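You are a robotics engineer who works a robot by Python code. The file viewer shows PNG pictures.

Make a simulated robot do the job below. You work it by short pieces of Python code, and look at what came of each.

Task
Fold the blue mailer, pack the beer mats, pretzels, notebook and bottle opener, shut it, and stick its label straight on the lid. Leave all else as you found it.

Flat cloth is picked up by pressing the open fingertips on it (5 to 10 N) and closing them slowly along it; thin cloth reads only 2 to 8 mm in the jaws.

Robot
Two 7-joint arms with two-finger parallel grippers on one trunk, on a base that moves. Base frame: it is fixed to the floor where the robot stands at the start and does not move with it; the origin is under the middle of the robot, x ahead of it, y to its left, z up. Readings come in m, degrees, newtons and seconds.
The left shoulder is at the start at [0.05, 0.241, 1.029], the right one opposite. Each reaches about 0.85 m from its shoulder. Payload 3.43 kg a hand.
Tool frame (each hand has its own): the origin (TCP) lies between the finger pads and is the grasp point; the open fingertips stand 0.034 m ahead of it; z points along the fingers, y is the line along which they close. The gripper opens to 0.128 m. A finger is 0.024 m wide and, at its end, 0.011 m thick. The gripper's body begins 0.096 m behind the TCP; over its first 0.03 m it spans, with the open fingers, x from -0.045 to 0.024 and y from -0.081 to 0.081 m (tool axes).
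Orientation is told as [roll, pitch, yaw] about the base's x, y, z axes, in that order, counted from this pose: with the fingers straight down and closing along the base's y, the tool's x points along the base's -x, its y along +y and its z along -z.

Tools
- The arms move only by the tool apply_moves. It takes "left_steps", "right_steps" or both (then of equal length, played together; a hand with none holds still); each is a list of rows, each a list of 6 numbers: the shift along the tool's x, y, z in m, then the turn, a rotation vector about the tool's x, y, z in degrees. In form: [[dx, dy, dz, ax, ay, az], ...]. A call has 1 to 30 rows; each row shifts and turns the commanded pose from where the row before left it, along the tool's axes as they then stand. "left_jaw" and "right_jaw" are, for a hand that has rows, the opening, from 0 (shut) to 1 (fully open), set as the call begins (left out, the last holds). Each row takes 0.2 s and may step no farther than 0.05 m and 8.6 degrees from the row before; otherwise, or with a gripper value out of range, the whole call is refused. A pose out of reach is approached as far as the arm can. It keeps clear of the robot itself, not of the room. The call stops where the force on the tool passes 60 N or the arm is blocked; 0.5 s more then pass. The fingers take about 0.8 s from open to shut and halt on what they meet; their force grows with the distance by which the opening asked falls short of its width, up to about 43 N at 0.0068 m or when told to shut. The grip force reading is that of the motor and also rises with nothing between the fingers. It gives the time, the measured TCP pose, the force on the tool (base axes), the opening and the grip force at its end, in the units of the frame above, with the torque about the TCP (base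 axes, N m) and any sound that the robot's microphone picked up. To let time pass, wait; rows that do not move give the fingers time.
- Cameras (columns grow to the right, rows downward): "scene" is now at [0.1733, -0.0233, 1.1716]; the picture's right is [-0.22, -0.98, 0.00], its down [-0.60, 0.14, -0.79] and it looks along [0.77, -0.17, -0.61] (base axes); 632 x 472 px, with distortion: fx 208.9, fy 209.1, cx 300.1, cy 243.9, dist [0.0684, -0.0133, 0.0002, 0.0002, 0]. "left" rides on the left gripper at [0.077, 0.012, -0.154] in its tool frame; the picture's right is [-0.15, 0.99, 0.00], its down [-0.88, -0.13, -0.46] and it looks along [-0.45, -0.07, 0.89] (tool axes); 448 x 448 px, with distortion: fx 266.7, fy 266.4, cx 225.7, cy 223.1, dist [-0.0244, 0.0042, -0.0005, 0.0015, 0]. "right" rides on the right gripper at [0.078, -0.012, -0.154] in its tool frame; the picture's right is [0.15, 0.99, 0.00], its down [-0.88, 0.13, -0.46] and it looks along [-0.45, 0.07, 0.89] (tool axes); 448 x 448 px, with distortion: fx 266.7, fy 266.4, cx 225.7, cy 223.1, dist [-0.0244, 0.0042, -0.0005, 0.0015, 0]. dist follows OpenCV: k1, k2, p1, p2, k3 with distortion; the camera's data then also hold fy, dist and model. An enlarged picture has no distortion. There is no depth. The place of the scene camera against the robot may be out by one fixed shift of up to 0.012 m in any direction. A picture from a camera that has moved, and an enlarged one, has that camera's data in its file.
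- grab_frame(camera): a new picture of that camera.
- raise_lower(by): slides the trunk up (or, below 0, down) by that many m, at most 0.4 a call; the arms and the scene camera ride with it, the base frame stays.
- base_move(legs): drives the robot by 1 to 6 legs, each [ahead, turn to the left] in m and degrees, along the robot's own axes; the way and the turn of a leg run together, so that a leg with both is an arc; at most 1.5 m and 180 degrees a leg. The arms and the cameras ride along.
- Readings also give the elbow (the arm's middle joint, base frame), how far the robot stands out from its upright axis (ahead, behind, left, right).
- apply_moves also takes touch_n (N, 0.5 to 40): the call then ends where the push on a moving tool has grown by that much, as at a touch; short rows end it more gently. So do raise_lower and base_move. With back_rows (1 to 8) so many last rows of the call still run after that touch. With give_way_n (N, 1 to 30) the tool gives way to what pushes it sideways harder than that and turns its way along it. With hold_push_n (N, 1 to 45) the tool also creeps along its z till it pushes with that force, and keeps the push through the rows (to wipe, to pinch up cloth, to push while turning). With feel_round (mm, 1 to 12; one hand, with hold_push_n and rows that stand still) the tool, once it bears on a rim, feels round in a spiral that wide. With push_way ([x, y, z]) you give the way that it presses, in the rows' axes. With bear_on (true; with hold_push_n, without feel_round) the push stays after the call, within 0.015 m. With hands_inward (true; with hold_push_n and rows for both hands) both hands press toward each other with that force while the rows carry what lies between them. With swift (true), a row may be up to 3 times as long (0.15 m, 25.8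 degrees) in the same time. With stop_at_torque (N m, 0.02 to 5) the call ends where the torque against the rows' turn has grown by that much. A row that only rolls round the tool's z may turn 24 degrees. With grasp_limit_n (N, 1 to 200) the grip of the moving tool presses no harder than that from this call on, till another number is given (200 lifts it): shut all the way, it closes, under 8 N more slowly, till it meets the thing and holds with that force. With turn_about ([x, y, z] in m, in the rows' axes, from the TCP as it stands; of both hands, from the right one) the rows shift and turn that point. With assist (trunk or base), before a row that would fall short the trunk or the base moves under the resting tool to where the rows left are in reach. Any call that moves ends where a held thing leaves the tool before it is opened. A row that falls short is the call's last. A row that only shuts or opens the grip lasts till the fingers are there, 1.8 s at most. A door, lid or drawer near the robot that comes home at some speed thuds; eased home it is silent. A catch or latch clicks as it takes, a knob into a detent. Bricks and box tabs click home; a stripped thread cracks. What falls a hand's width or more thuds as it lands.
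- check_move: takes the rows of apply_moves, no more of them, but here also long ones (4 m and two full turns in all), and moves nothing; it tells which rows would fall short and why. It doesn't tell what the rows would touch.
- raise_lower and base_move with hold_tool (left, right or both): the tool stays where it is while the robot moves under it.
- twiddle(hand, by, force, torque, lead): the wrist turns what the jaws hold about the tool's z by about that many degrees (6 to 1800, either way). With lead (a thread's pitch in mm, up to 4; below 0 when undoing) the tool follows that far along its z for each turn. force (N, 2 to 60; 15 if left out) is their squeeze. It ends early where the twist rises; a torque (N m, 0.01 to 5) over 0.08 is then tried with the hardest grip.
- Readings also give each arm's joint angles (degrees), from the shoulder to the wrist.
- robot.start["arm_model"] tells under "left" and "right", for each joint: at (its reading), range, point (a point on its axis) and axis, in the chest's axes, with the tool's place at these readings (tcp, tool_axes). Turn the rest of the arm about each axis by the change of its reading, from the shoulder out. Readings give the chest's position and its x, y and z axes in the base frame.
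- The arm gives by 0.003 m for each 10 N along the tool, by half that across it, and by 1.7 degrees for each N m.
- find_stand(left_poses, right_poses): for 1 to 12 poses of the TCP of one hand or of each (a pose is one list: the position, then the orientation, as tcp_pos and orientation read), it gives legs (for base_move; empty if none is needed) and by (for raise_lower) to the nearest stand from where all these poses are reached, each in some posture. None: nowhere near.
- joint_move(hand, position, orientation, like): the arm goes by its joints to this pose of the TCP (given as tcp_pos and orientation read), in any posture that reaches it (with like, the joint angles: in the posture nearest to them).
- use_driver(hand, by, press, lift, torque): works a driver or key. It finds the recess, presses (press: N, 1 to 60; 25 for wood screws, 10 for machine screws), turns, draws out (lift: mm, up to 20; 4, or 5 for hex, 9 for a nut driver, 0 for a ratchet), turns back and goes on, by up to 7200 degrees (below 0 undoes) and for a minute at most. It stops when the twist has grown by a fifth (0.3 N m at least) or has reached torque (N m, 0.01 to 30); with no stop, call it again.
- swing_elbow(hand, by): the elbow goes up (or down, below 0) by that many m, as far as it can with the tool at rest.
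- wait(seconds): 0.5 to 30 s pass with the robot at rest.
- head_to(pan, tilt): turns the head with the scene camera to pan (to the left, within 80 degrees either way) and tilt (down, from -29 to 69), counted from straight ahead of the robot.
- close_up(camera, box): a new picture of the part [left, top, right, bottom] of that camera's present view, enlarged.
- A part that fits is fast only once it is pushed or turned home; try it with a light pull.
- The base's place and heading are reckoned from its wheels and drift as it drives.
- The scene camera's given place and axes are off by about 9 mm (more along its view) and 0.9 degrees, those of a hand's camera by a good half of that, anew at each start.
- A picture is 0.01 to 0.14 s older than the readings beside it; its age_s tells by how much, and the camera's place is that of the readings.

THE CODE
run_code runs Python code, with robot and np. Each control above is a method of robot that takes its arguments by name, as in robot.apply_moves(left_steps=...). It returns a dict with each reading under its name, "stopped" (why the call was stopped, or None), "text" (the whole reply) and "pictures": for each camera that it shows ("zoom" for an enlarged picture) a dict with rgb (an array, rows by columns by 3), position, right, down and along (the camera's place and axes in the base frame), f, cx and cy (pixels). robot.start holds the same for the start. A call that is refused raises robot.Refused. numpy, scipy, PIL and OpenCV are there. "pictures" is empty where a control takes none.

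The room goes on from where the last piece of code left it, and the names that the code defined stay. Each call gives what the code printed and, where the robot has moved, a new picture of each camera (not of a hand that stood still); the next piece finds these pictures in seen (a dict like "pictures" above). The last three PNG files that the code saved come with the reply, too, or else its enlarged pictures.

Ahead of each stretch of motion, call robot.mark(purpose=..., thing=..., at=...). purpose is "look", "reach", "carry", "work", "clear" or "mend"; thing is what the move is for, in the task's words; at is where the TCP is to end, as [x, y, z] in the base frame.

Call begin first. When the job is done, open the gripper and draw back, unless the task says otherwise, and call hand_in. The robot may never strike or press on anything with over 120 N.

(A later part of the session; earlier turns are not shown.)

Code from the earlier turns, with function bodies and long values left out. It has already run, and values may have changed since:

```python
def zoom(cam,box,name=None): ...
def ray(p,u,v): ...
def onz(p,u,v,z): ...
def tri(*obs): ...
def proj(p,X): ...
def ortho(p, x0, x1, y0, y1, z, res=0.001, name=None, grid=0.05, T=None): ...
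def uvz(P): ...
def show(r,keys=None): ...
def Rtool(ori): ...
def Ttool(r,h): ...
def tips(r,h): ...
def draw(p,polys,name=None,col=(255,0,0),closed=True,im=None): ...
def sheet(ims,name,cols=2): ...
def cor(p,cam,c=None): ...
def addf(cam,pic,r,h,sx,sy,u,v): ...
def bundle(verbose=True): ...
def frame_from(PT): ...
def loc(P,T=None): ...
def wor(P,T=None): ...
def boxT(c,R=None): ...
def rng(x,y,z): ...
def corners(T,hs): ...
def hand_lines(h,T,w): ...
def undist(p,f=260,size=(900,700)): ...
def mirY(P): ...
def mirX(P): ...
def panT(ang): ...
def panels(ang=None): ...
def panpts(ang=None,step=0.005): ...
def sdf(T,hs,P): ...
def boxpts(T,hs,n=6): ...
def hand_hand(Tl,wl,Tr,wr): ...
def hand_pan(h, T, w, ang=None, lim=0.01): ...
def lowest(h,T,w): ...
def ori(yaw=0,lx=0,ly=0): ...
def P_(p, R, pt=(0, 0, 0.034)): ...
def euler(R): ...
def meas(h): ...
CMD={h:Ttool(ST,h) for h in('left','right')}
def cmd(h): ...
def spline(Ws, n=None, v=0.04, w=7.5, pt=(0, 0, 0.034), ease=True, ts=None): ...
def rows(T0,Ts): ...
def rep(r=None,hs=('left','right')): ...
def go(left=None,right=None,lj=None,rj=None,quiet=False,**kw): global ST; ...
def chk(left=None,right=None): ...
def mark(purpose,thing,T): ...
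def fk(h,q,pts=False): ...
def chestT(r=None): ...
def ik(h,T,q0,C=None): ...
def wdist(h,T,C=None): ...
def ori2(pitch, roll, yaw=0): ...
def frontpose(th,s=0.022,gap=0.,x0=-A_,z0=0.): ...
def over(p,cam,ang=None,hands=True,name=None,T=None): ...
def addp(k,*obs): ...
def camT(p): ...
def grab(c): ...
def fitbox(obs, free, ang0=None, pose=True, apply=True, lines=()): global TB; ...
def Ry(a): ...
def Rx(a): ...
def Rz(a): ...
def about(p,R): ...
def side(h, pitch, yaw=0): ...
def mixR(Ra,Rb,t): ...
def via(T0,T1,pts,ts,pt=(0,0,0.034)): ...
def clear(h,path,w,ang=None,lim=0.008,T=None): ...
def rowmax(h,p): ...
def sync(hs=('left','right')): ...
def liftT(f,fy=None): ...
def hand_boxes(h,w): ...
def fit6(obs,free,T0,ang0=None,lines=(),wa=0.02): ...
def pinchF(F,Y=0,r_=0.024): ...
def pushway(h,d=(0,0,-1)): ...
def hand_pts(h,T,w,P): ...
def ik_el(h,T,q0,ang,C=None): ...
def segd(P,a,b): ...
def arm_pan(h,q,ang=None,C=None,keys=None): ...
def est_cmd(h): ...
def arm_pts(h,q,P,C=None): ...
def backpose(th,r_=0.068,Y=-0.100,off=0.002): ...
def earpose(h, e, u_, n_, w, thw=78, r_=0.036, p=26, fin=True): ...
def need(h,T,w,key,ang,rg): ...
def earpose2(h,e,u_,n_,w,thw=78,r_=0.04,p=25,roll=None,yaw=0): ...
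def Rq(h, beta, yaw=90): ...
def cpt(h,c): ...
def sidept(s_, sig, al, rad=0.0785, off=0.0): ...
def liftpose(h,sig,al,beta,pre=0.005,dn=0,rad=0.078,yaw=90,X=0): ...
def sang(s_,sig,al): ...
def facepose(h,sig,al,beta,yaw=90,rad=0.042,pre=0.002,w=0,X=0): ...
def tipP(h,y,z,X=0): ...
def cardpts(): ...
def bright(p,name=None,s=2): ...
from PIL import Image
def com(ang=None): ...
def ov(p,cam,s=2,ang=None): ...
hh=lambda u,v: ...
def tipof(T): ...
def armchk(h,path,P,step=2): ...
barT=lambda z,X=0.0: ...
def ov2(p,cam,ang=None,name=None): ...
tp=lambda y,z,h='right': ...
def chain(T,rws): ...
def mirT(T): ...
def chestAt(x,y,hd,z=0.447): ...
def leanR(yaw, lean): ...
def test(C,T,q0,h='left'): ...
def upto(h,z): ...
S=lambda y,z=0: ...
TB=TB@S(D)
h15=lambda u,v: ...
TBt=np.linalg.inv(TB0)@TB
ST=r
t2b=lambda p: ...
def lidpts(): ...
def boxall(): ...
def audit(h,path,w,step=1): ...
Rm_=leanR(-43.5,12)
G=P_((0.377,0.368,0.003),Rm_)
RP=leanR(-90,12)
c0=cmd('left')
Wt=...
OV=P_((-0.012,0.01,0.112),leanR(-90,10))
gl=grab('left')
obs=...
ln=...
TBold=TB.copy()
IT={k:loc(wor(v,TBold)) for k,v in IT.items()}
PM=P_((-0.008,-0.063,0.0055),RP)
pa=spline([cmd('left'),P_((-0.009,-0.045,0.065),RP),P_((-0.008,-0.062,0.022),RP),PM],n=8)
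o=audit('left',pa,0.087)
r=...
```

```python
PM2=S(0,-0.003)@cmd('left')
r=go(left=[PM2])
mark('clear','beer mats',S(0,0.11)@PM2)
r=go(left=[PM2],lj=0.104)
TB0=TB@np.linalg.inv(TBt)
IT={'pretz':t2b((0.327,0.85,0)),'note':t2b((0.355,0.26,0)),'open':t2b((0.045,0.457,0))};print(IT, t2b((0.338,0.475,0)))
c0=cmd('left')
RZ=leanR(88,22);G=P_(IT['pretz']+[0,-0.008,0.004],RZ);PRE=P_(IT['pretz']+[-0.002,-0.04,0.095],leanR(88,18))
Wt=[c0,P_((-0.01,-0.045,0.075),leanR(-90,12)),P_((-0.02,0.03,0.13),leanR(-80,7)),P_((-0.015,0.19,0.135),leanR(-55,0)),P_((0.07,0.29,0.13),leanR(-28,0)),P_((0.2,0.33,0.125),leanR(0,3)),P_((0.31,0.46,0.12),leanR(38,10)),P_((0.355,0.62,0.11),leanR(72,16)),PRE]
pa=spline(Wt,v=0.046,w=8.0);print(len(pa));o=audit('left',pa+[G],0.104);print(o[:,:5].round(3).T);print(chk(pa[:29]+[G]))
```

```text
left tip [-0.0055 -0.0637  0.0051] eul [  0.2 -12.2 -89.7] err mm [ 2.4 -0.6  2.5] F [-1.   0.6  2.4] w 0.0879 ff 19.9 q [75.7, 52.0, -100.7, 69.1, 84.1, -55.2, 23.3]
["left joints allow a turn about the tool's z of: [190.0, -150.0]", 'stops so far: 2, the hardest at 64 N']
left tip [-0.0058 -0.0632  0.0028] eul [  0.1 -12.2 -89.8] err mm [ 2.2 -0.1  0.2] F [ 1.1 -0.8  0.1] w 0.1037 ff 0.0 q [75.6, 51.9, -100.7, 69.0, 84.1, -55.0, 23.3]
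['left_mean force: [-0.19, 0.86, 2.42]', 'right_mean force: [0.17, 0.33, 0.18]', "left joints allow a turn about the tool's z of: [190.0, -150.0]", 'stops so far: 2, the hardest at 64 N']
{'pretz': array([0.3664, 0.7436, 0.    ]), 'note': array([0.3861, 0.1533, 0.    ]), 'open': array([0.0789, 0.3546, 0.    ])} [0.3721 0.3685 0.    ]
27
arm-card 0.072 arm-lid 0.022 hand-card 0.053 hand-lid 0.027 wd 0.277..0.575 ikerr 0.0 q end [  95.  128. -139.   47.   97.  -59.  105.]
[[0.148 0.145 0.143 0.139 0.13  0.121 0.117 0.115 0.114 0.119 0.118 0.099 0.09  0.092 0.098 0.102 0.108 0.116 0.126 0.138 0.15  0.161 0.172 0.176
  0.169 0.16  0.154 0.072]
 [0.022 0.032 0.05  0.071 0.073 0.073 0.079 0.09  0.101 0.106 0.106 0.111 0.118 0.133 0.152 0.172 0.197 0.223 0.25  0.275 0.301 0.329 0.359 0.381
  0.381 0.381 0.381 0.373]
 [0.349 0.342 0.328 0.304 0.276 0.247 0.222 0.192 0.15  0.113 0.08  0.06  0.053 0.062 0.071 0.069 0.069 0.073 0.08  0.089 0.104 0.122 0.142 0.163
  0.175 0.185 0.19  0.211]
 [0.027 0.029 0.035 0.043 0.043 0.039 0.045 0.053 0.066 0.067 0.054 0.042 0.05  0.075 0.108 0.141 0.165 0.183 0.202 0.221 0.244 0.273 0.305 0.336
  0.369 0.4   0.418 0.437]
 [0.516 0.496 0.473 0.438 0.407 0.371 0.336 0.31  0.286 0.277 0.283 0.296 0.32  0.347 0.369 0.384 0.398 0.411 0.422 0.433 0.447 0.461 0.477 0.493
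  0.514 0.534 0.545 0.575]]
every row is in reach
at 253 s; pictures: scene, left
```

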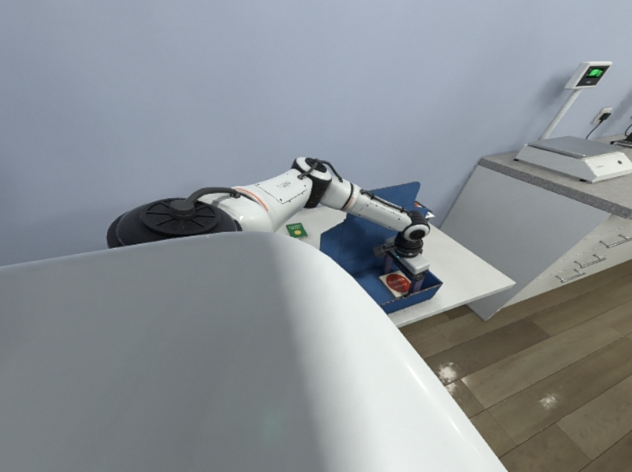

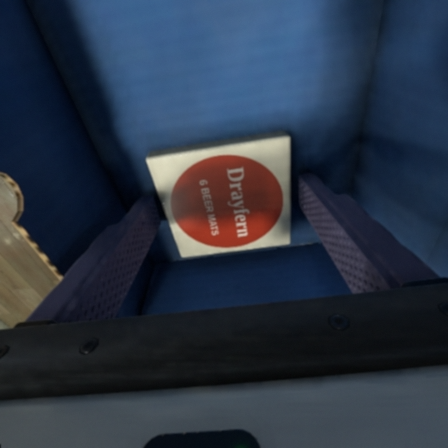

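```python
cl_=clear('left',pa,0.104,lim=0.012);print(cl_)
assert all(v[0]>0.004 for k,v in cl_.items() if k!='base')
mark('reach','pretzels',G)
r=go(left=pa)
print(loc(r['left_elbow']).round(3),arm_pts('left',np.array(r['left_joint angles']),cardpts()))
gl=grab('left');bright(gl,'a.png',2)
im=ortho(cor(gl,'left'),0.27,0.46,0.62,0.88,0.022,res=0.0004,grid=0.05,T=TB);Image.fromarray(im).save('b.png')
```

```text
{'F': (0.0093, 'fin-', 0)}
left tip [0.3652 0.6993 0.091 ] eul [  0.1 -17.6  88. ] err mm [ 0.8 -4.1 -3.9] F [-0.6 -0.2  0.3] w 0.1037 ff 0.0 q [92.4, 137.6, -109.1, 60.7, 79.6, -78.5, 107.0]
["left joints allow a turn about the tool's z of: [280.0, -70.0]", 'stops so far: 2, the hardest at 64 N']
[0.078 0.673 0.43 ] 0.092
at 259 s; pictures: scene, left, a.png, b.png
```

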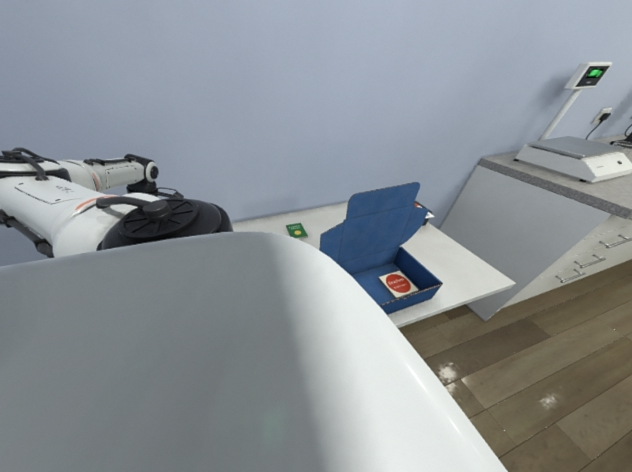

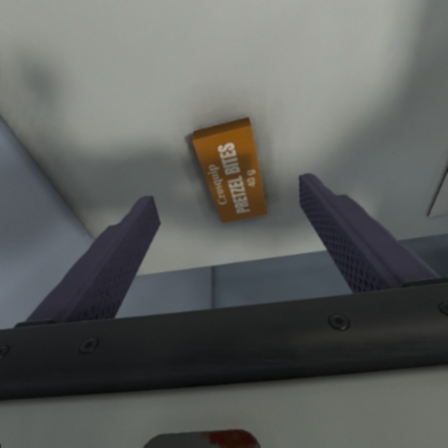

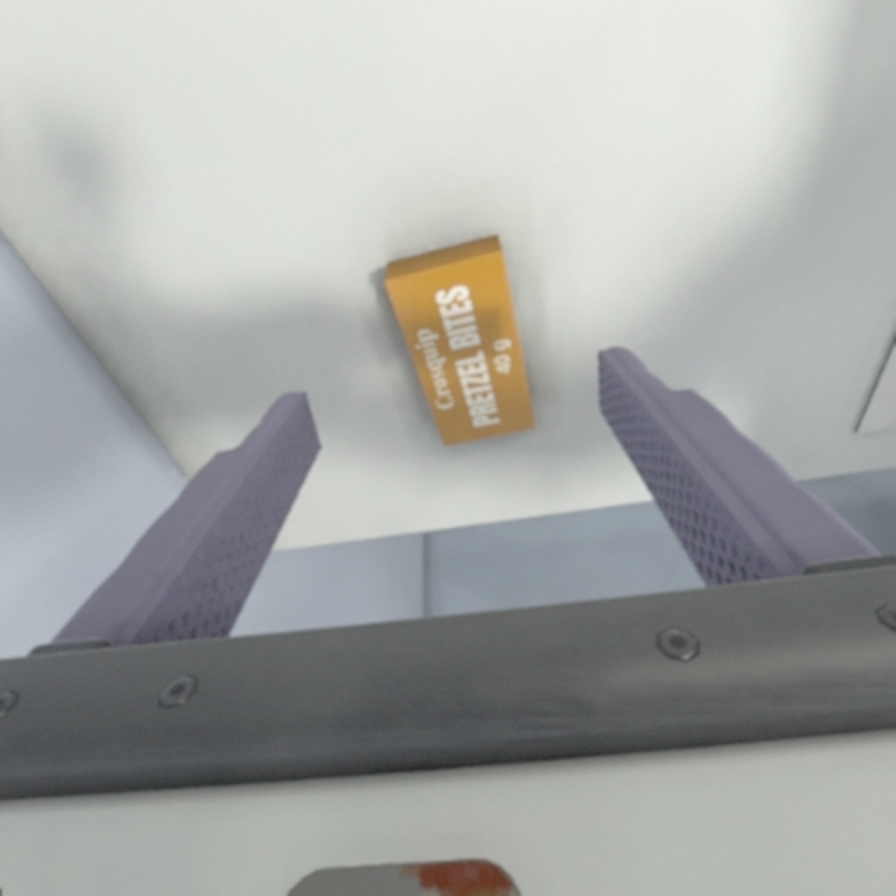

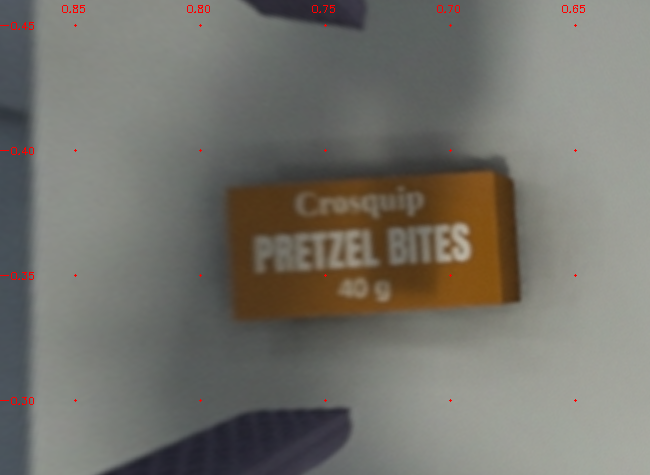

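```python
RZ=leanR(93.5,22);G=P_((0.3615,0.737,0.007),RZ)
pa=spline([cmd('left'),G@boxT((0,0,-0.035),np.eye(3)),G],n=6);audit('left',pa,0.09)
r=go(left=pa,lj=0.085)
print(loc(r['left_elbow']).round(3),arm_pts('left',np.array(r['left_joint angles']),cardpts()))
r=go(left=[cmd('left')],lj=0.0,grasp_limit_n=15)
zG=tipof(meas('left'))[2]
c0=cmd('left');RP=leanR(0,22);PZ=P_((0.004,0.07,zG+0.003),RP);OV=P_((-0.02,0.08,0.12),leanR(-3,16))
Wt=[c0,c0@boxT((0,0,-0.04),np.eye(3)),P_((0.35,0.64,0.10),leanR(80,19)),P_((0.31,0.46,0.12),leanR(52,12)),P_((0.21,0.33,0.128),leanR(28,6)),P_((0.075,0.29,0.13),leanR(12,0)),P_((-0.012,0.2,0.13),leanR(2,5)),OV]
pa=spline(Wt,v=0.045,w=8);print(len(pa));o=audit('left',pa+[PZ],0.055);print(chk(pa+[PZ]))
def held(path,G_,half,cen,P):
    # least distance of a held block (centre cen, half sizes half in the grasp's level frame) to points P
    return round(min(float(sdf(T@np.linalg.inv(G_)@cen,np.array(half),P).min()) for T in path),4)
cen=boxT((0.362,0.735,0.009),Rz(93.5));print(held(pa,G,(0.053,0.027,0.012),cen,boxall()),held(pa,G,(0.053,0.027,0.012),cen,cardpts()))
```

```text
arm-card 0.039 arm-lid 0.373 hand-card 0.195 hand-lid 0.419 wd 0.547..0.578 ikerr 0.0 q end [ 106.  133. -126.   45.   76.  -71.  108.]
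left tip [0.3627 0.7387 0.0048] eul [  0.1 -21.8  93.6] err mm [ 1.3  1.8 -2.1] F [-0.2  0.1 -0.8] w 0.0847 ff 0.2 q [108.0, 132.9, -124.9, 43.1, 74.7, -71.4, 106.5]
["left joints allow a turn about the tool's z of: [280.0, -70.0]", 'stops so far: 2, the hardest at 64 N']
[0.091 0.642 0.375] 0.035
left tip [0.3627 0.739  0.005 ] eul [  0.1 -21.8  93.4] err mm [ 1.3  2.1 -1.9] F [ 0.2 -0.5  0.1] w 0.0539 ff 12.1 q [107.9, 132.9, -124.9, 43.1, 74.7, -71.4, 106.6]
['left_mean force: [0.09, 0.1, -0.1]', 'right_mean force: [0.0, 0.01, -0.03]', "left joints allow a turn about the tool's z of: [280.0, -70.0]", 'stops so far: 2, the hardest at 64 N']
21
arm-card 0.050 arm-lid 0.053 hand-card 0.063 hand-lid 0.048 wd 0.273..0.571 ikerr 0.0 q end [ 58.  56. -81.  95.  54. -90. 135.]
every row is in reach
0.0221 0.099
at 264 s; pictures: scene, left
```

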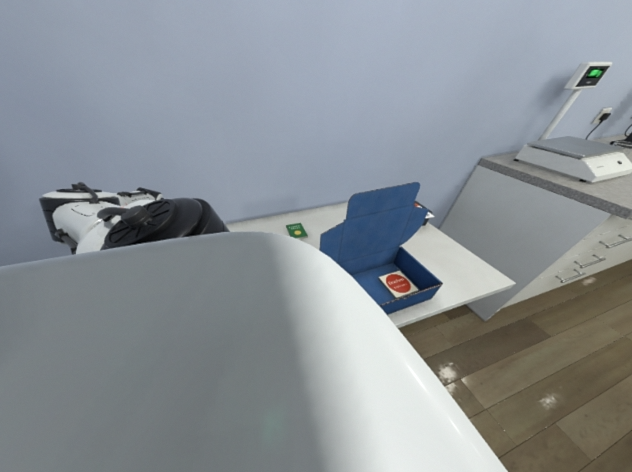

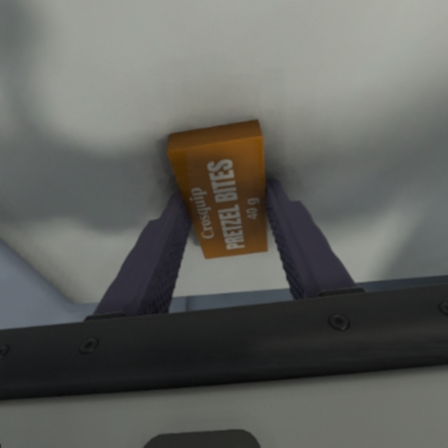

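```python
PZ=P_((0.004,0.069,zG+0.003),RP)
Wt=[c0,c0@boxT((0,0,-0.04),np.eye(3)),P_((0.35,0.64,0.10),leanR(80,19)),P_((0.31,0.46,0.125),leanR(52,12)),P_((0.21,0.33,0.135),leanR(28,6)),P_((0.075,0.29,0.137),leanR(12,0)),P_((-0.012,0.2,0.137),leanR(2,5)),P_((-0.015,0.09,0.125),leanR(0,16)),P_((-0.004,0.069,0.07),RP),P_((0.003,0.069,0.028),RP),PZ]
pa=spline(Wt,v=0.043,w=8);print(len(pa));o=audit('left',pa,0.055);print(held(pa[:-3],G,(0.053,0.027,0.012),cen,boxall()),clear('left',pa,0.055,lim=0.015))
mark('carry','pretzels',PZ)
r=go(left=pa)
gl=grab('left');ov2(gl,'left',None,'a.png')
```

```text
25
arm-card 0.050 arm-lid 0.050 hand-card 0.063 hand-lid 0.050 wd 0.271..0.571 ikerr 0.0 q end [ 55.  55. -77.  95.  53. -91. 134.]
0.0253 {'ML': (0.0135, 'fin+', 23), 'IL': (0.0135, 'fin+', 23), 'base': (0.0036, 'tip-', 24)}
left tip [0.0035 0.0687 0.0072] eul [  0.  -22.1   0.2] err mm [-0.6 -0.3 -0.9] F [-0.7  0.8  2.4] w 0.0539 ff 12.6 q [77.3, 54.5, -107.5, 94.3, 64.2, -79.6, 141.0]
["left joints allow a turn about the tool's z of: [320.0, -30.0]", 'stops so far: 2, the hardest at 64 N']
at 269 s; pictures: scene, left, a.png
```

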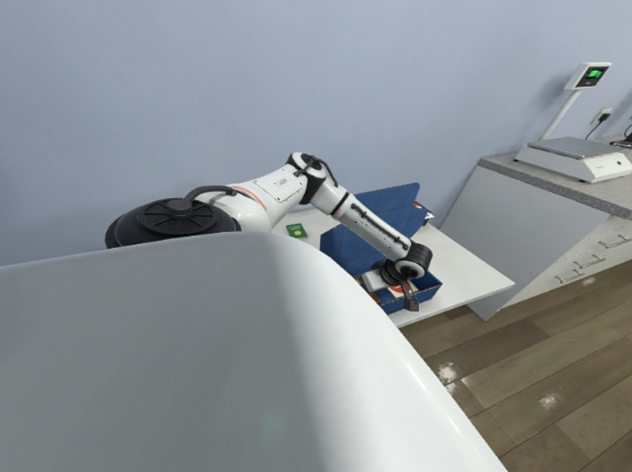

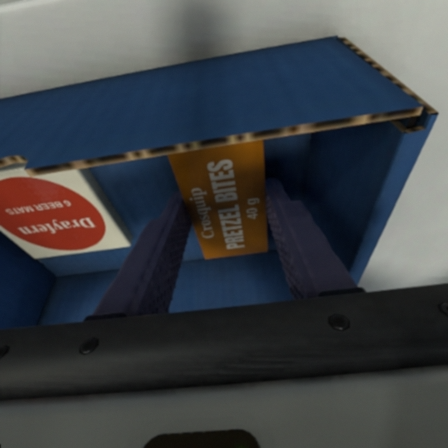

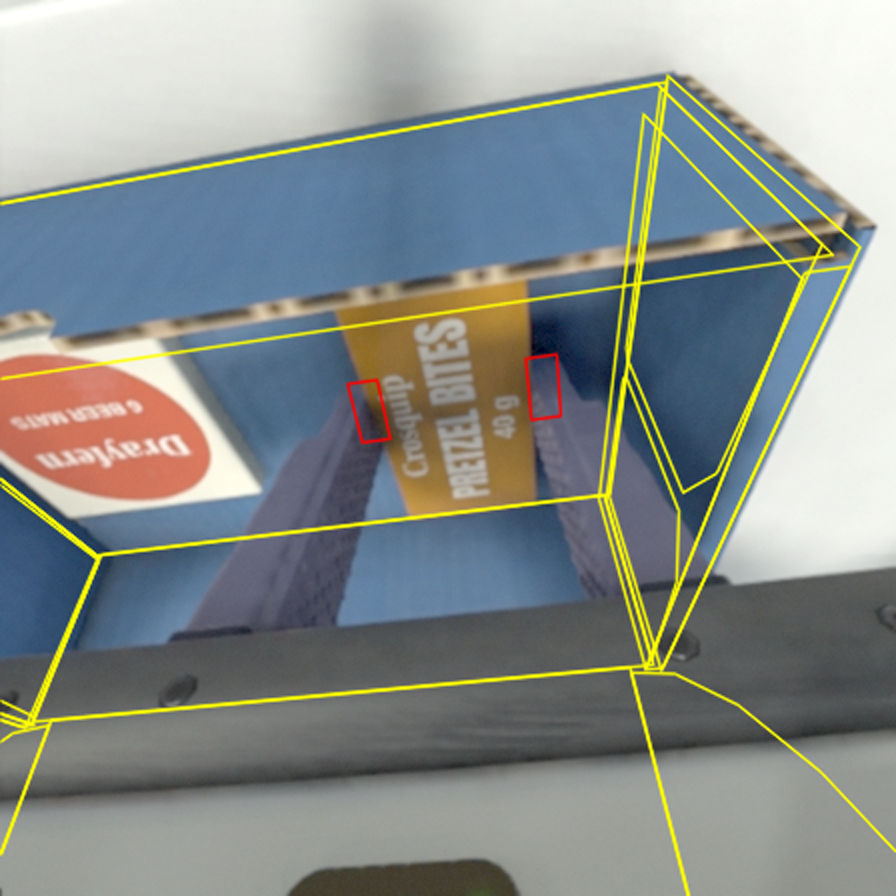

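```python
mark('clear','pretzels',S(0,0.11)@cmd('left'))
r=go(left=[cmd('left')],lj=0.066)
c0=cmd('left');RN=leanR(-1,24);G=P_(IT['note']+[0,0,0.003],RN);PRE=P_(IT['note']+[-0.034,0.003,0.082],RN)
Wt=[c0,P_((-0.008,0.069,0.06),leanR(0,20)),P_((-0.018,0.10,0.118),leanR(0,13)),P_((-0.01,0.21,0.128),leanR(0,2)),P_((0.075,0.292,0.125),leanR(0,0)),P_((0.21,0.285,0.115),leanR(0,8)),P_((0.31,0.2,0.10),leanR(-1,19)),PRE]
pa=spline(Wt,v=0.045,w=8);print(len(pa));o=audit('left',pa+[G],0.066);cl_=clear('left',pa,0.066,lim=0.015);print(cl_);t_=chk(pa+[G]);print(t_)
assert o[:,:4].min()>0.025 and 'every row' in t_ and all(v[0]>0.004 for k,v in cl_.items() if k!='base')
mark('reach','notebook',G)
r=go(left=pa)
print(loc(r['left_elbow']).round(3),arm_pts('left',np.array(r['left_joint angles']),cardpts()),arm_pts('left',np.array(r['left_joint angles']),lidpts()))
gl=grab('left')
im=ortho(cor(gl,'left'),0.29,0.48,0.06,0.25,0.008,res=0.0003,grid=0.05,T=TB);Image.fromarray(im).save('b.png')
```

```text
left tip [0.0052 0.0691 0.0068] eul [  0.  -22.1   0.2] err mm [ 1.2  0.  -1.3] F [-0.  -0.1  1.6] w 0.0656 ff 0.0 q [77.1, 54.4, -107.5, 94.2, 64.2, -79.6, 141.1]
['left_mean force: [0.35, 0.57, 1.19]', 'right_mean force: [-0.06, -0.09, -0.29]', "left joints allow a turn about the tool's z of: [320.0, -30.0]", 'stops so far: 2, the hardest at 64 N']
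18
arm-card 0.076 arm-lid 0.057 hand-card 0.076 hand-lid 0.048 wd 0.270..0.566 ikerr 0.0 q end [ 48.  77. -78.  52.  75. -53.  77.]
{'EFL': (0.012, 'fin+', 0), 'SL': (0.0145, 'fin+', 0), 'ML': (0.008, 'fin+', 0), 'IL': (0.008, 'fin+', 0)}
every row is in reach
left tip [0.3545 0.156  0.0797] eul [  0.  -24.   -0.8] err mm [ 2.4 -0.3 -2.3] F [-0.5  0.5 -0.5] w 0.0656 ff 0.0 q [81.2, 87.8, -104.1, 71.9, 71.4, -63.7, 84.8]
["left joints allow a turn about the tool's z of: [250.0, -80.0]", 'stops so far: 2, the hardest at 64 N']
[0.153 0.423 0.434] 0.116 0.096
at 274 s; pictures: scene, left, b.png
```

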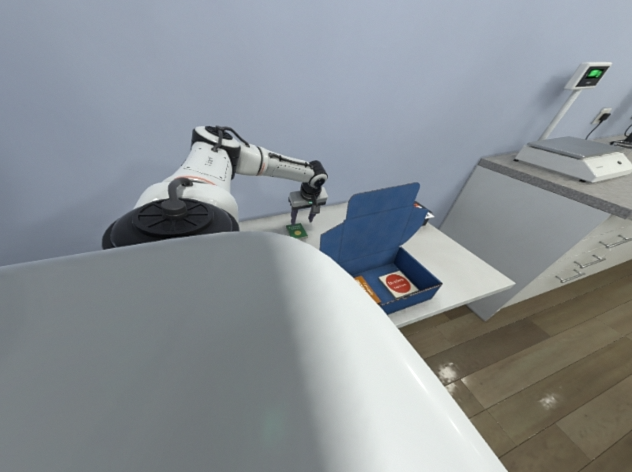

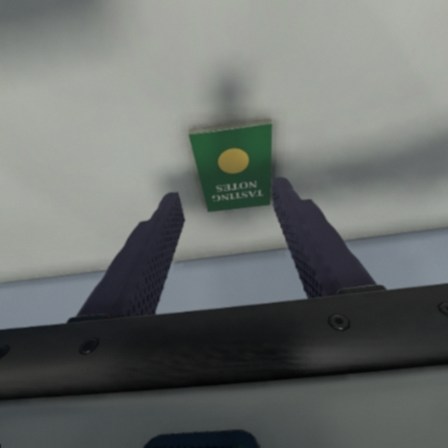

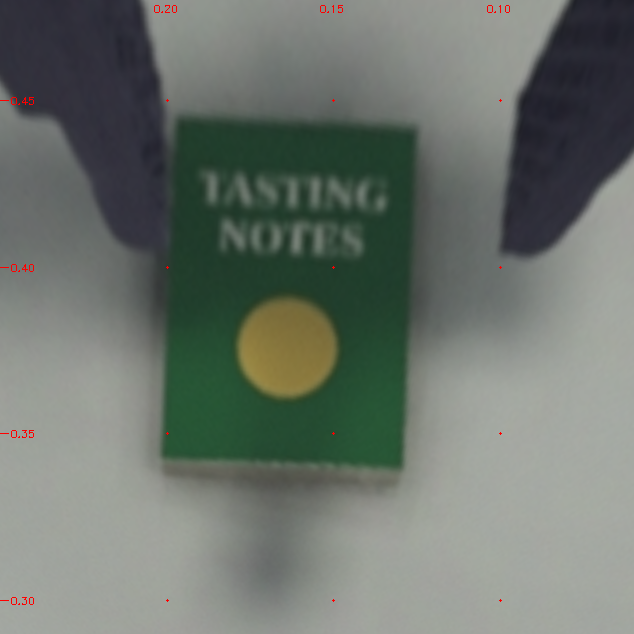

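```python
RN=leanR(-2.3,18);G=P_((0.393,0.163,0.003),RN)
pa=spline([cmd('left'),G@boxT((0,0,-0.035),np.eye(3)),G],n=7);audit('left',pa,0.1);print(chk(pa))
r=go(left=pa,lj=0.098)
r=go(left=[cmd('left')],lj=0.0,grasp_limit_n=20)
zG=tipof(meas('left'))[2]
c0=cmd('left');RP=leanR(0,18);PN=P_((-0.002,-0.058,zG+0.003+0.021),RP)
Wt=[c0,c0@boxT((0,0,-0.04),np.eye(3)),P_((0.315,0.215,0.098),leanR(-1,14)),P_((0.21,0.29,0.122),leanR(0,7)),P_((0.075,0.297,0.133),leanR(0,0)),P_((-0.012,0.2,0.135),leanR(0,4)),P_((-0.018,0.03,0.128),leanR(0,14)),P_((-0.012,-0.05,0.10),RP),P_((-0.005,-0.058,0.055),RP),PN]
pa=spline(Wt,v=0.043,w=8);print(len(pa));o=audit('left',pa,0.072);print(chk(pa))
cen=boxT((0.392,0.163,0.002),Rz(-2.3));print(held(pa[:-2],G,(0.051,0.036,0.005),cen,boxall()),clear('left',pa,0.072,lim=0.015))
```

```text
arm-card 0.085 arm-lid 0.102 hand-card 0.249 hand-lid 0.080 wd 0.521..0.582 ikerr 0.0 q end [ 58.  76. -92.  43.  93. -52.  62.]
every row is in reach
left tip [0.3935 0.1629 0.0031] eul [ -0.1 -18.1  -2.2] err mm [0.4 0.  0.1] F [ 0.5 -0.4 -0.5] w 0.0979 ff 0.0 q [66.5, 75.5, -106.2, 43.0, 98.7, -49.8, 61.6]
["left joints allow a turn about the tool's z of: [230.0, -110.0]", 'stops so far: 2, the hardest at 64 N']
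left tip [0.3945 0.1627 0.0026] eul [ -0.2 -18.1  -2.2] err mm [ 1.5 -0.2 -0.4] F [-0.6 -1.  -0.4] w 0.0731 ff 20.4 q [66.4, 75.7, -106.2, 43.1, 98.6, -49.7, 61.7]
['left_mean force: [-0.05, -0.16, 0.04]', 'right_mean force: [-0.01, 0.03, 0.29]', "left joints allow a turn about the tool's z of: [230.0, -110.0]", 'stops so far: 2, the hardest at 64 N']
22
arm-card 0.100 arm-lid 0.050 hand-card 0.070 hand-lid 0.050 wd 0.264..0.572 ikerr 0.0 q end [ 63.  37. -71.  58.  54. -88. 113.]
every row is in reach
0.0253 {}
at 278 s; pictures: scene, left
```

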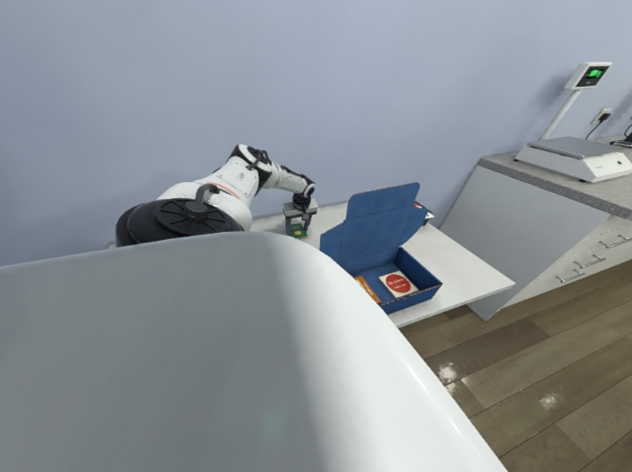

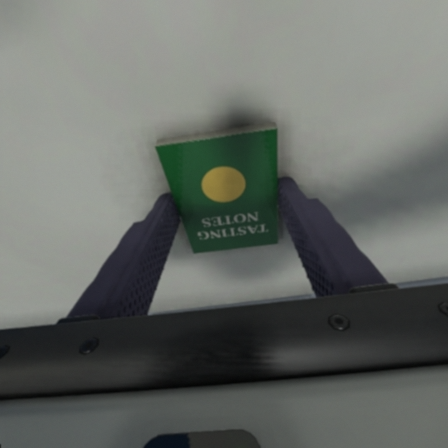

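```python
mark('carry','notebook',PN)
r=go(left=pa)
c0=cmd('left')
r=go(left=[S(0,-0.003*k)@c0 for k in range(1,5)],touch_n=2.5)
gl=grab('left');bright(gl,'a.png',2)
```

```text
left tip [ 0.0012 -0.057   0.0244] eul [ -0.3 -18.1   0.2] err mm [ 3.1  1.2 -2.2] F [ 0.8  0.9 -0.2] w 0.0731 ff 20.8 q [76.1, 38.0, -98.5, 58.2, 72.5, -77.5, 118.5]
["left joints allow a turn about the tool's z of: [290.0, -50.0]", 'stops so far: 2, the hardest at 64 N']
STOPPED stopped in row 4 (left hand): the force on the tool changed by as much as was asked; the commanded pose now lies on the row's line, as far along as the tool got
left tip [ 0.0004 -0.0574  0.0191] eul [ -0.3 -17.9   0.2] err mm [0. 0. 0.] F [ 0.5  0.1 -1. ] w 0.0731 ff 20.7 q [75.4, 37.4, -98.2, 57.2, 72.2, -77.0, 118.3]
["left joints allow a turn about the tool's z of: [290.0, -50.0]", 'stops so far: 2, the hardest at 64 N', "stopped in row 4 (left hand): the force on the tool changed by as much as was asked; the commanded pose now lies on the row's line, as far along as the tool got"]
at 284 s; pictures: scene, left, a.png
```

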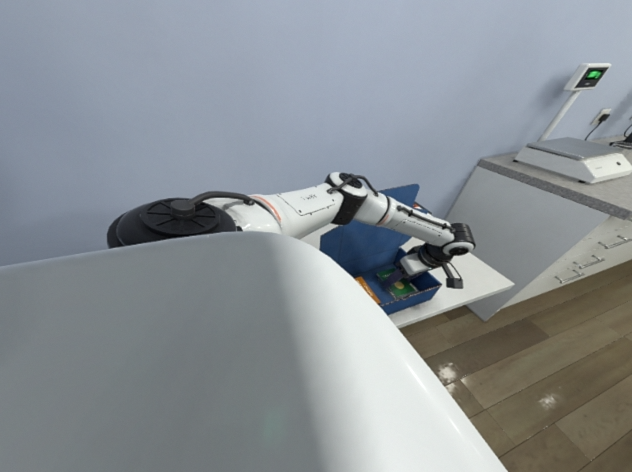

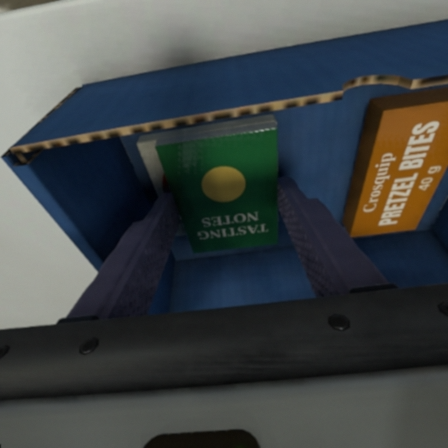

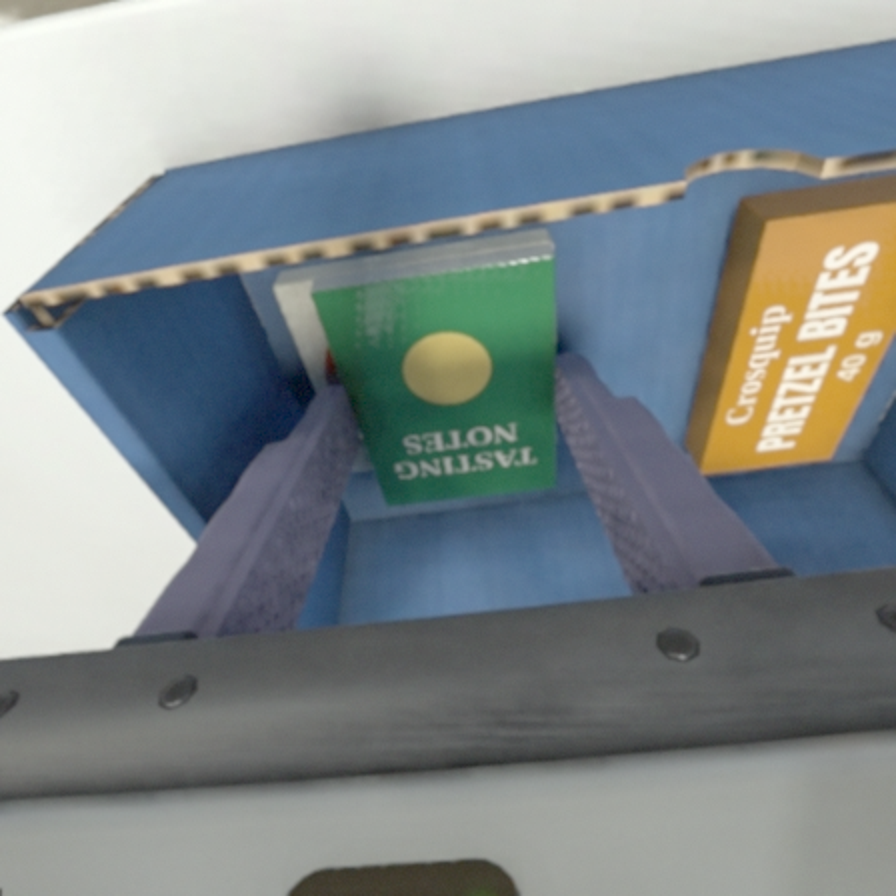

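```python
mark('clear','notebook',P_((-0.21,0.15,0.14),ori(-90)))
r=go(left=[cmd('left')],lj=0.084)
c0=cmd('left');RET=P_((-0.20,0.14,0.14),ori(-80))
Wt=[c0,P_((-0.012,-0.056,0.075),leanR(-3,16)),P_((-0.035,-0.03,0.122),leanR(-18,11)),P_((-0.11,0.05,0.138),leanR(-48,5)),RET]
pa=spline(Wt,v=0.045,w=8);print(len(pa));o=audit('left',pa,0.084);cl_=clear('left',pa,0.084,lim=0.015);print(cl_);t_=chk(pa);print(t_)
assert o[:,:4].min()>0.025 and 'every row' in t_ and all(v[0]>0.003 for k,v in cl_.items() if k!='base')
r=go(left=pa)
zs=zoom('scene',[330,225,460,325]);bright(zs,'a.png',2)
x,y,hd=ST['robot x, y, heading'];hb=np.degrees(np.arctan2(TB[1,0],TB[0,0]));pb=loc((x,y,0.78));print(pb,hd-hb)
def drive(p,h,legs,n=10):
    o=[]
    for d,a in legs:
        for i in range(n):
            hm=np.radians(h+a/n/2);p=p+d/n*np.array([np.cos(hm),np.sin(hm),0]);h+=a/n;o.append((p.copy(),h))
    return o
legs=[[0.535,-19],[0,110.5]]
tr=drive(pb,hd-hb,legs);print(tr[-1])
for h in('left','right'):
    q=np.array(ST[h+'_joint angles']);ch=[boxT((p[0],p[1],0.446),Rz(a)) for p,a in tr]
    print(h,min(arm_pts(h,q,lidpts(),C) for C in ch),min(arm_pts(h,q,cardpts(),C) for C in ch),min(hand_pts(h,C@fk(h,q),0.084,boxall())[0] for C in ch),tipof(ch[-1]@fk(h,q)).round(3))
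```

```text
left tip [-0.0004 -0.0564  0.0194] eul [ -0.2 -17.9   0.2] err mm [-0.9  1.   0.3] F [-0.5 -0.2  0.1] w 0.084 ff 0.0 q [75.2, 37.3, -98.1, 57.0, 72.2, -76.9, 118.2]
['left_mean force: [0.15, 0.11, 0.01]', 'right_mean force: [-0.06, 0.08, 0.24]', "left joints allow a turn about the tool's z of: [290.0, -50.0]", 'stops so far: 2, the hardest at 64 N']
13
arm-card 0.146 arm-lid 0.053 hand-card 0.314 hand-lid 0.085 wd 0.332..0.547 ikerr 0.0 q end [ 74.  53. -79. 122.  81. -93.  80.]
{'MR': (0.0112, 'fin-', 0), 'IR': (0.0112, 'fin-', 0)}
every row is in reach
left tip [-0.2014  0.1368  0.1403] eul [  0.1   0.2 -79.8] err mm [-1.5 -3.3  0.3] F [-0.1  0.1 -0.7] w 0.084 ff 0.1 q [85.3, 53.1, -92.5, 121.1, 84.5, -86.3, 80.7]
["left joints allow a turn about the tool's z of: [250.0, -90.0]", 'stops so far: 2, the hardest at 64 N']
[-0.3919  0.5243 -0.0026] -92.34399267864444
(array([-0.5013,  0.0031, -0.0026]), np.float64(-0.8439926786445149))
left 0.06 0.2 0.0537 [-0.119  0.205  0.136]
right 0.146 0.572 0.0482 [-0.094 -0.162  0.132]
at 288 s; pictures: scene, left, a.png
```

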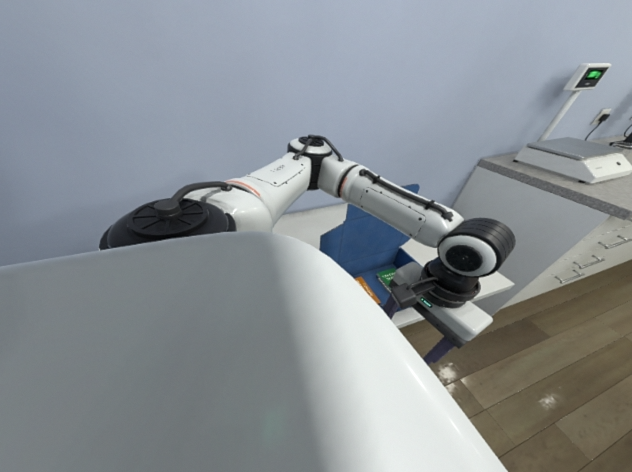

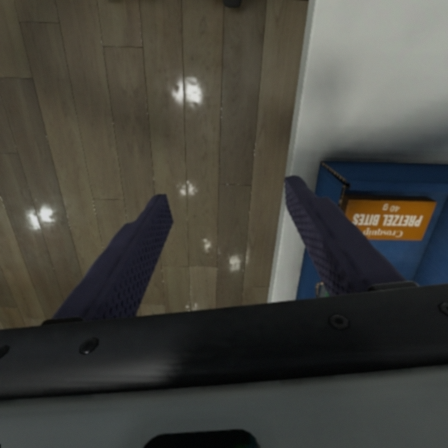

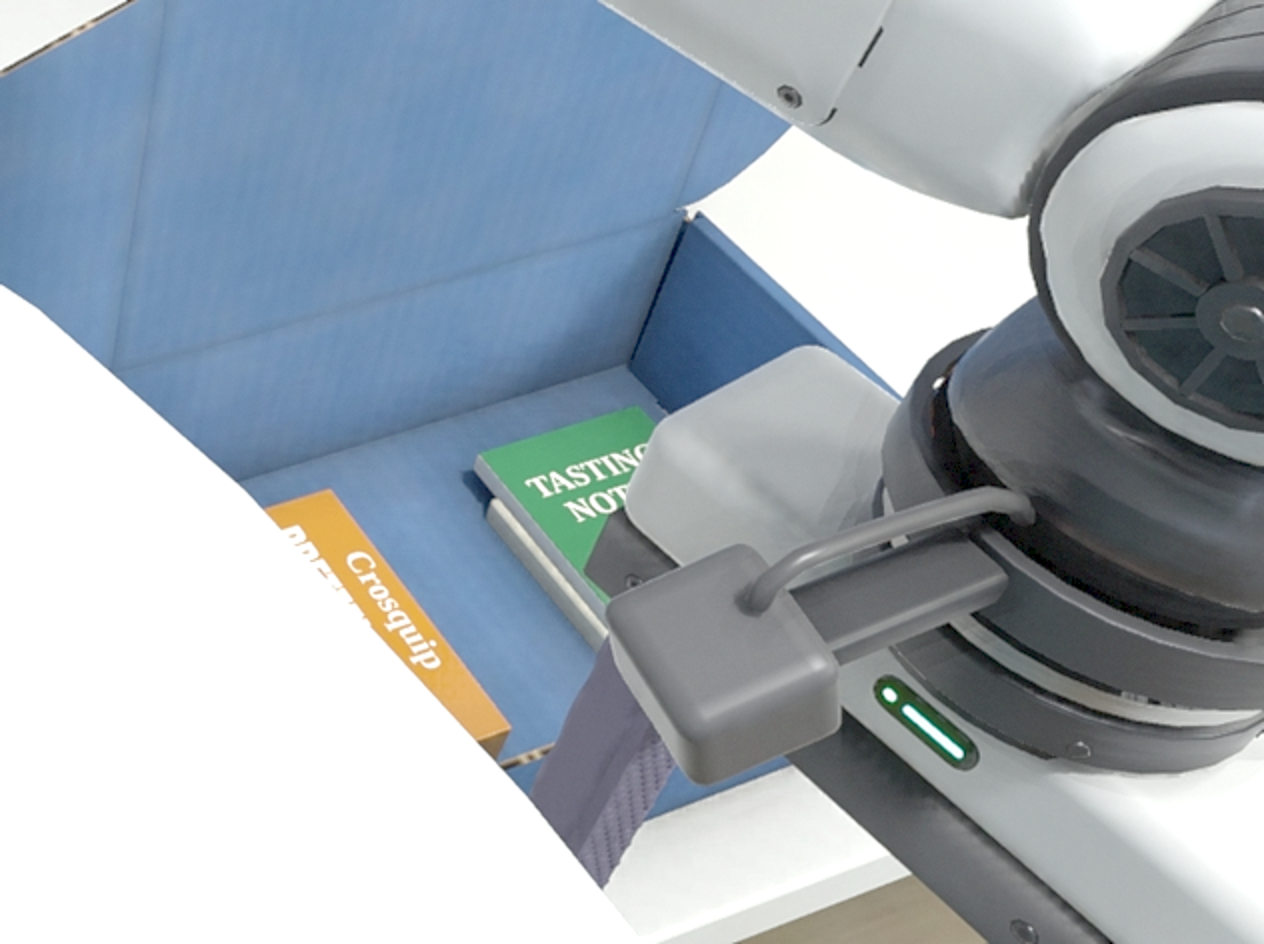

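```python
robot.mark(purpose='reach',thing='bottle opener',at=[round(float(v),3) for v in wor((-0.119,0.205,0.17))])
r=robot.base_move(legs=[[0.535,-19],[0,113]]);ST=r
for h in CMD:CMD[h]=Ttool(r,h)
x,y,hd=ST['robot x, y, heading'];print(r['stopped'],loc((x,y,0.78)),hd-hb)
r=robot.head_to(pan=0,tilt=48);ST=r
gs=grab('scene');gl=grab('left');gr=grab('right')
zs=zoom('scene',[220,170,390,340]);Image.fromarray(ov(zs,'scene')).save('c.png');bright(zs,'a.png',2)
sheet([ov(gl,'left'),ov(gr,'right')],'b.png')
```

```text
None [-0.5077  0.007  -0.0026] -4.94399267864444
at 298 s; pictures: scene, right, left, c.png, a.png, b.png
```

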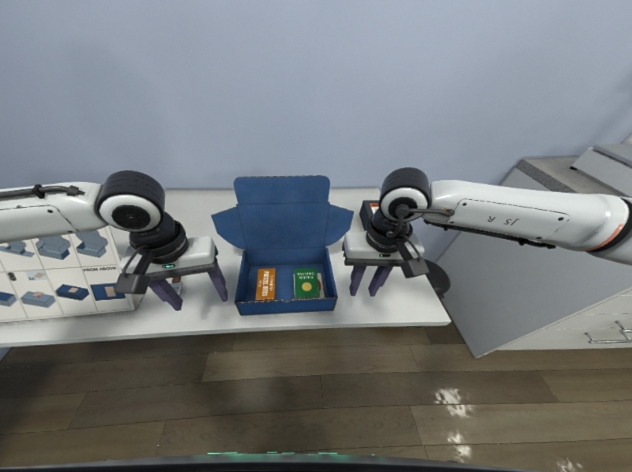

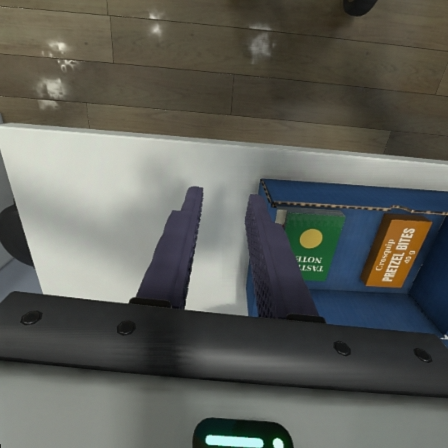

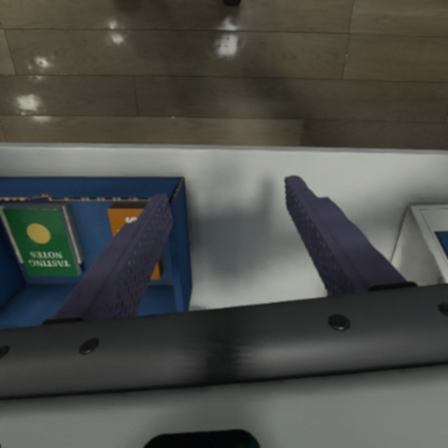

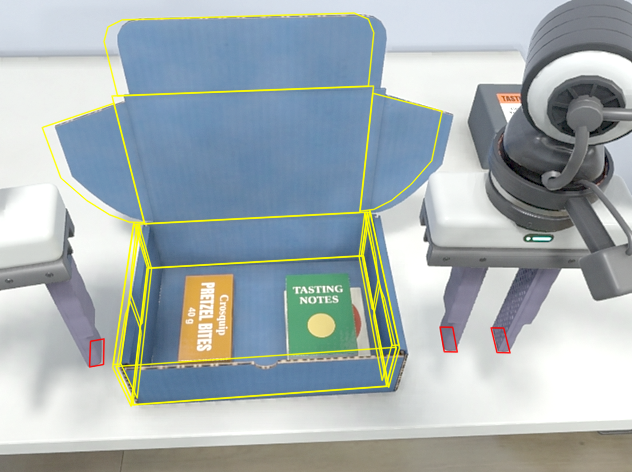

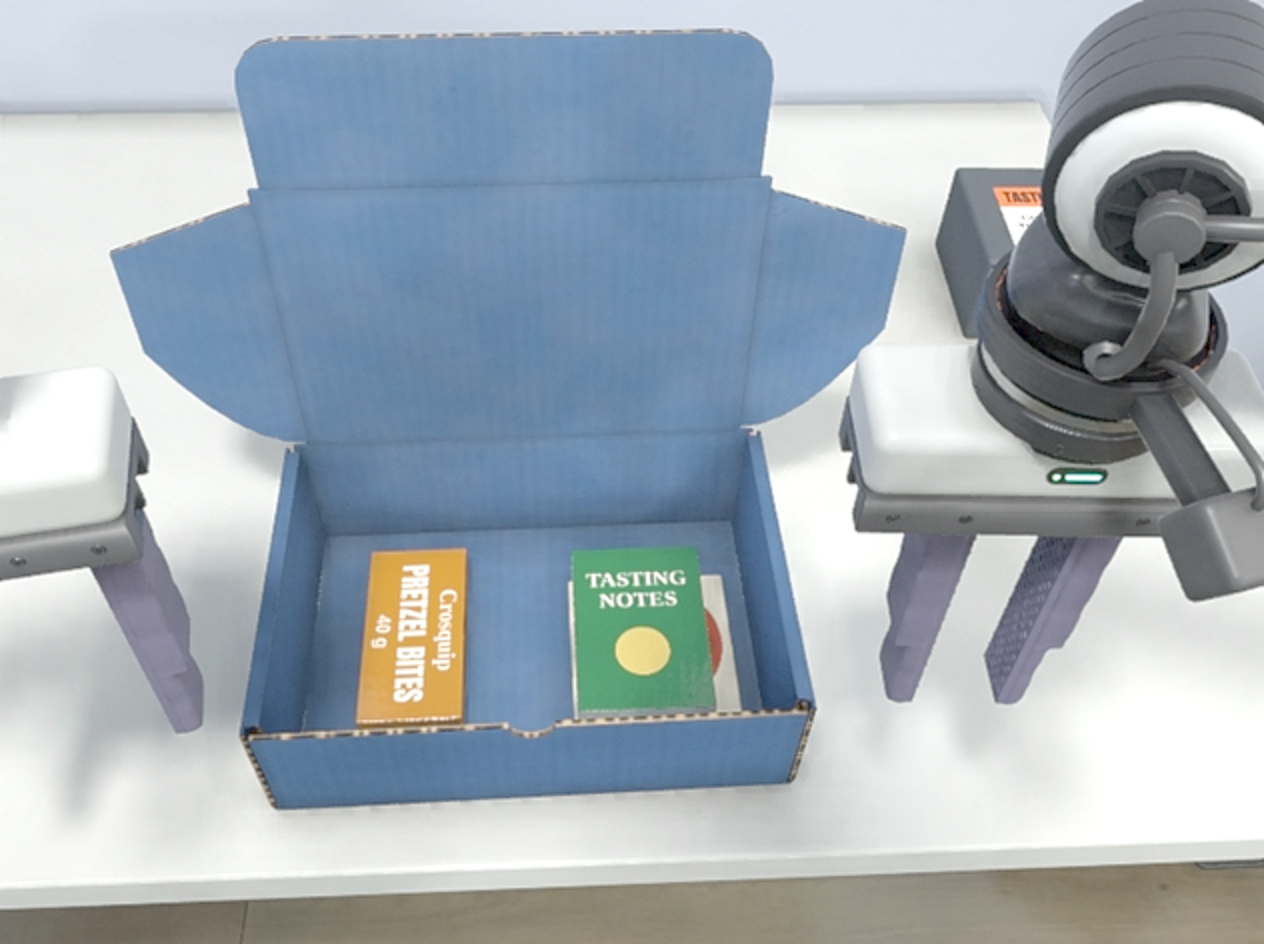

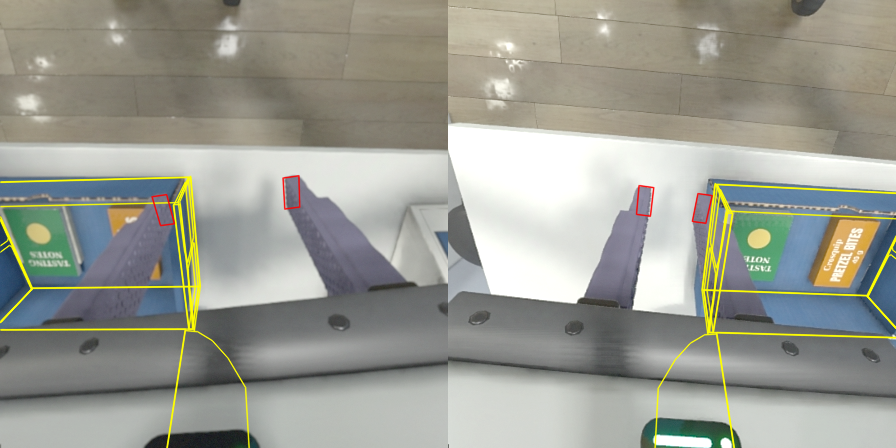

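```python
zl=zoom('left',[0,140,220,360]);zr=zoom('right',[228,150,448,370]);sheet([bright(zl),bright(zr)],'b.png');im=Image.open('b.png');im.resize((im.width*3//2,im.height*3//2),Image.BICUBIC).save('b.png')
```

```text
at 298 s; pictures: b.png
```

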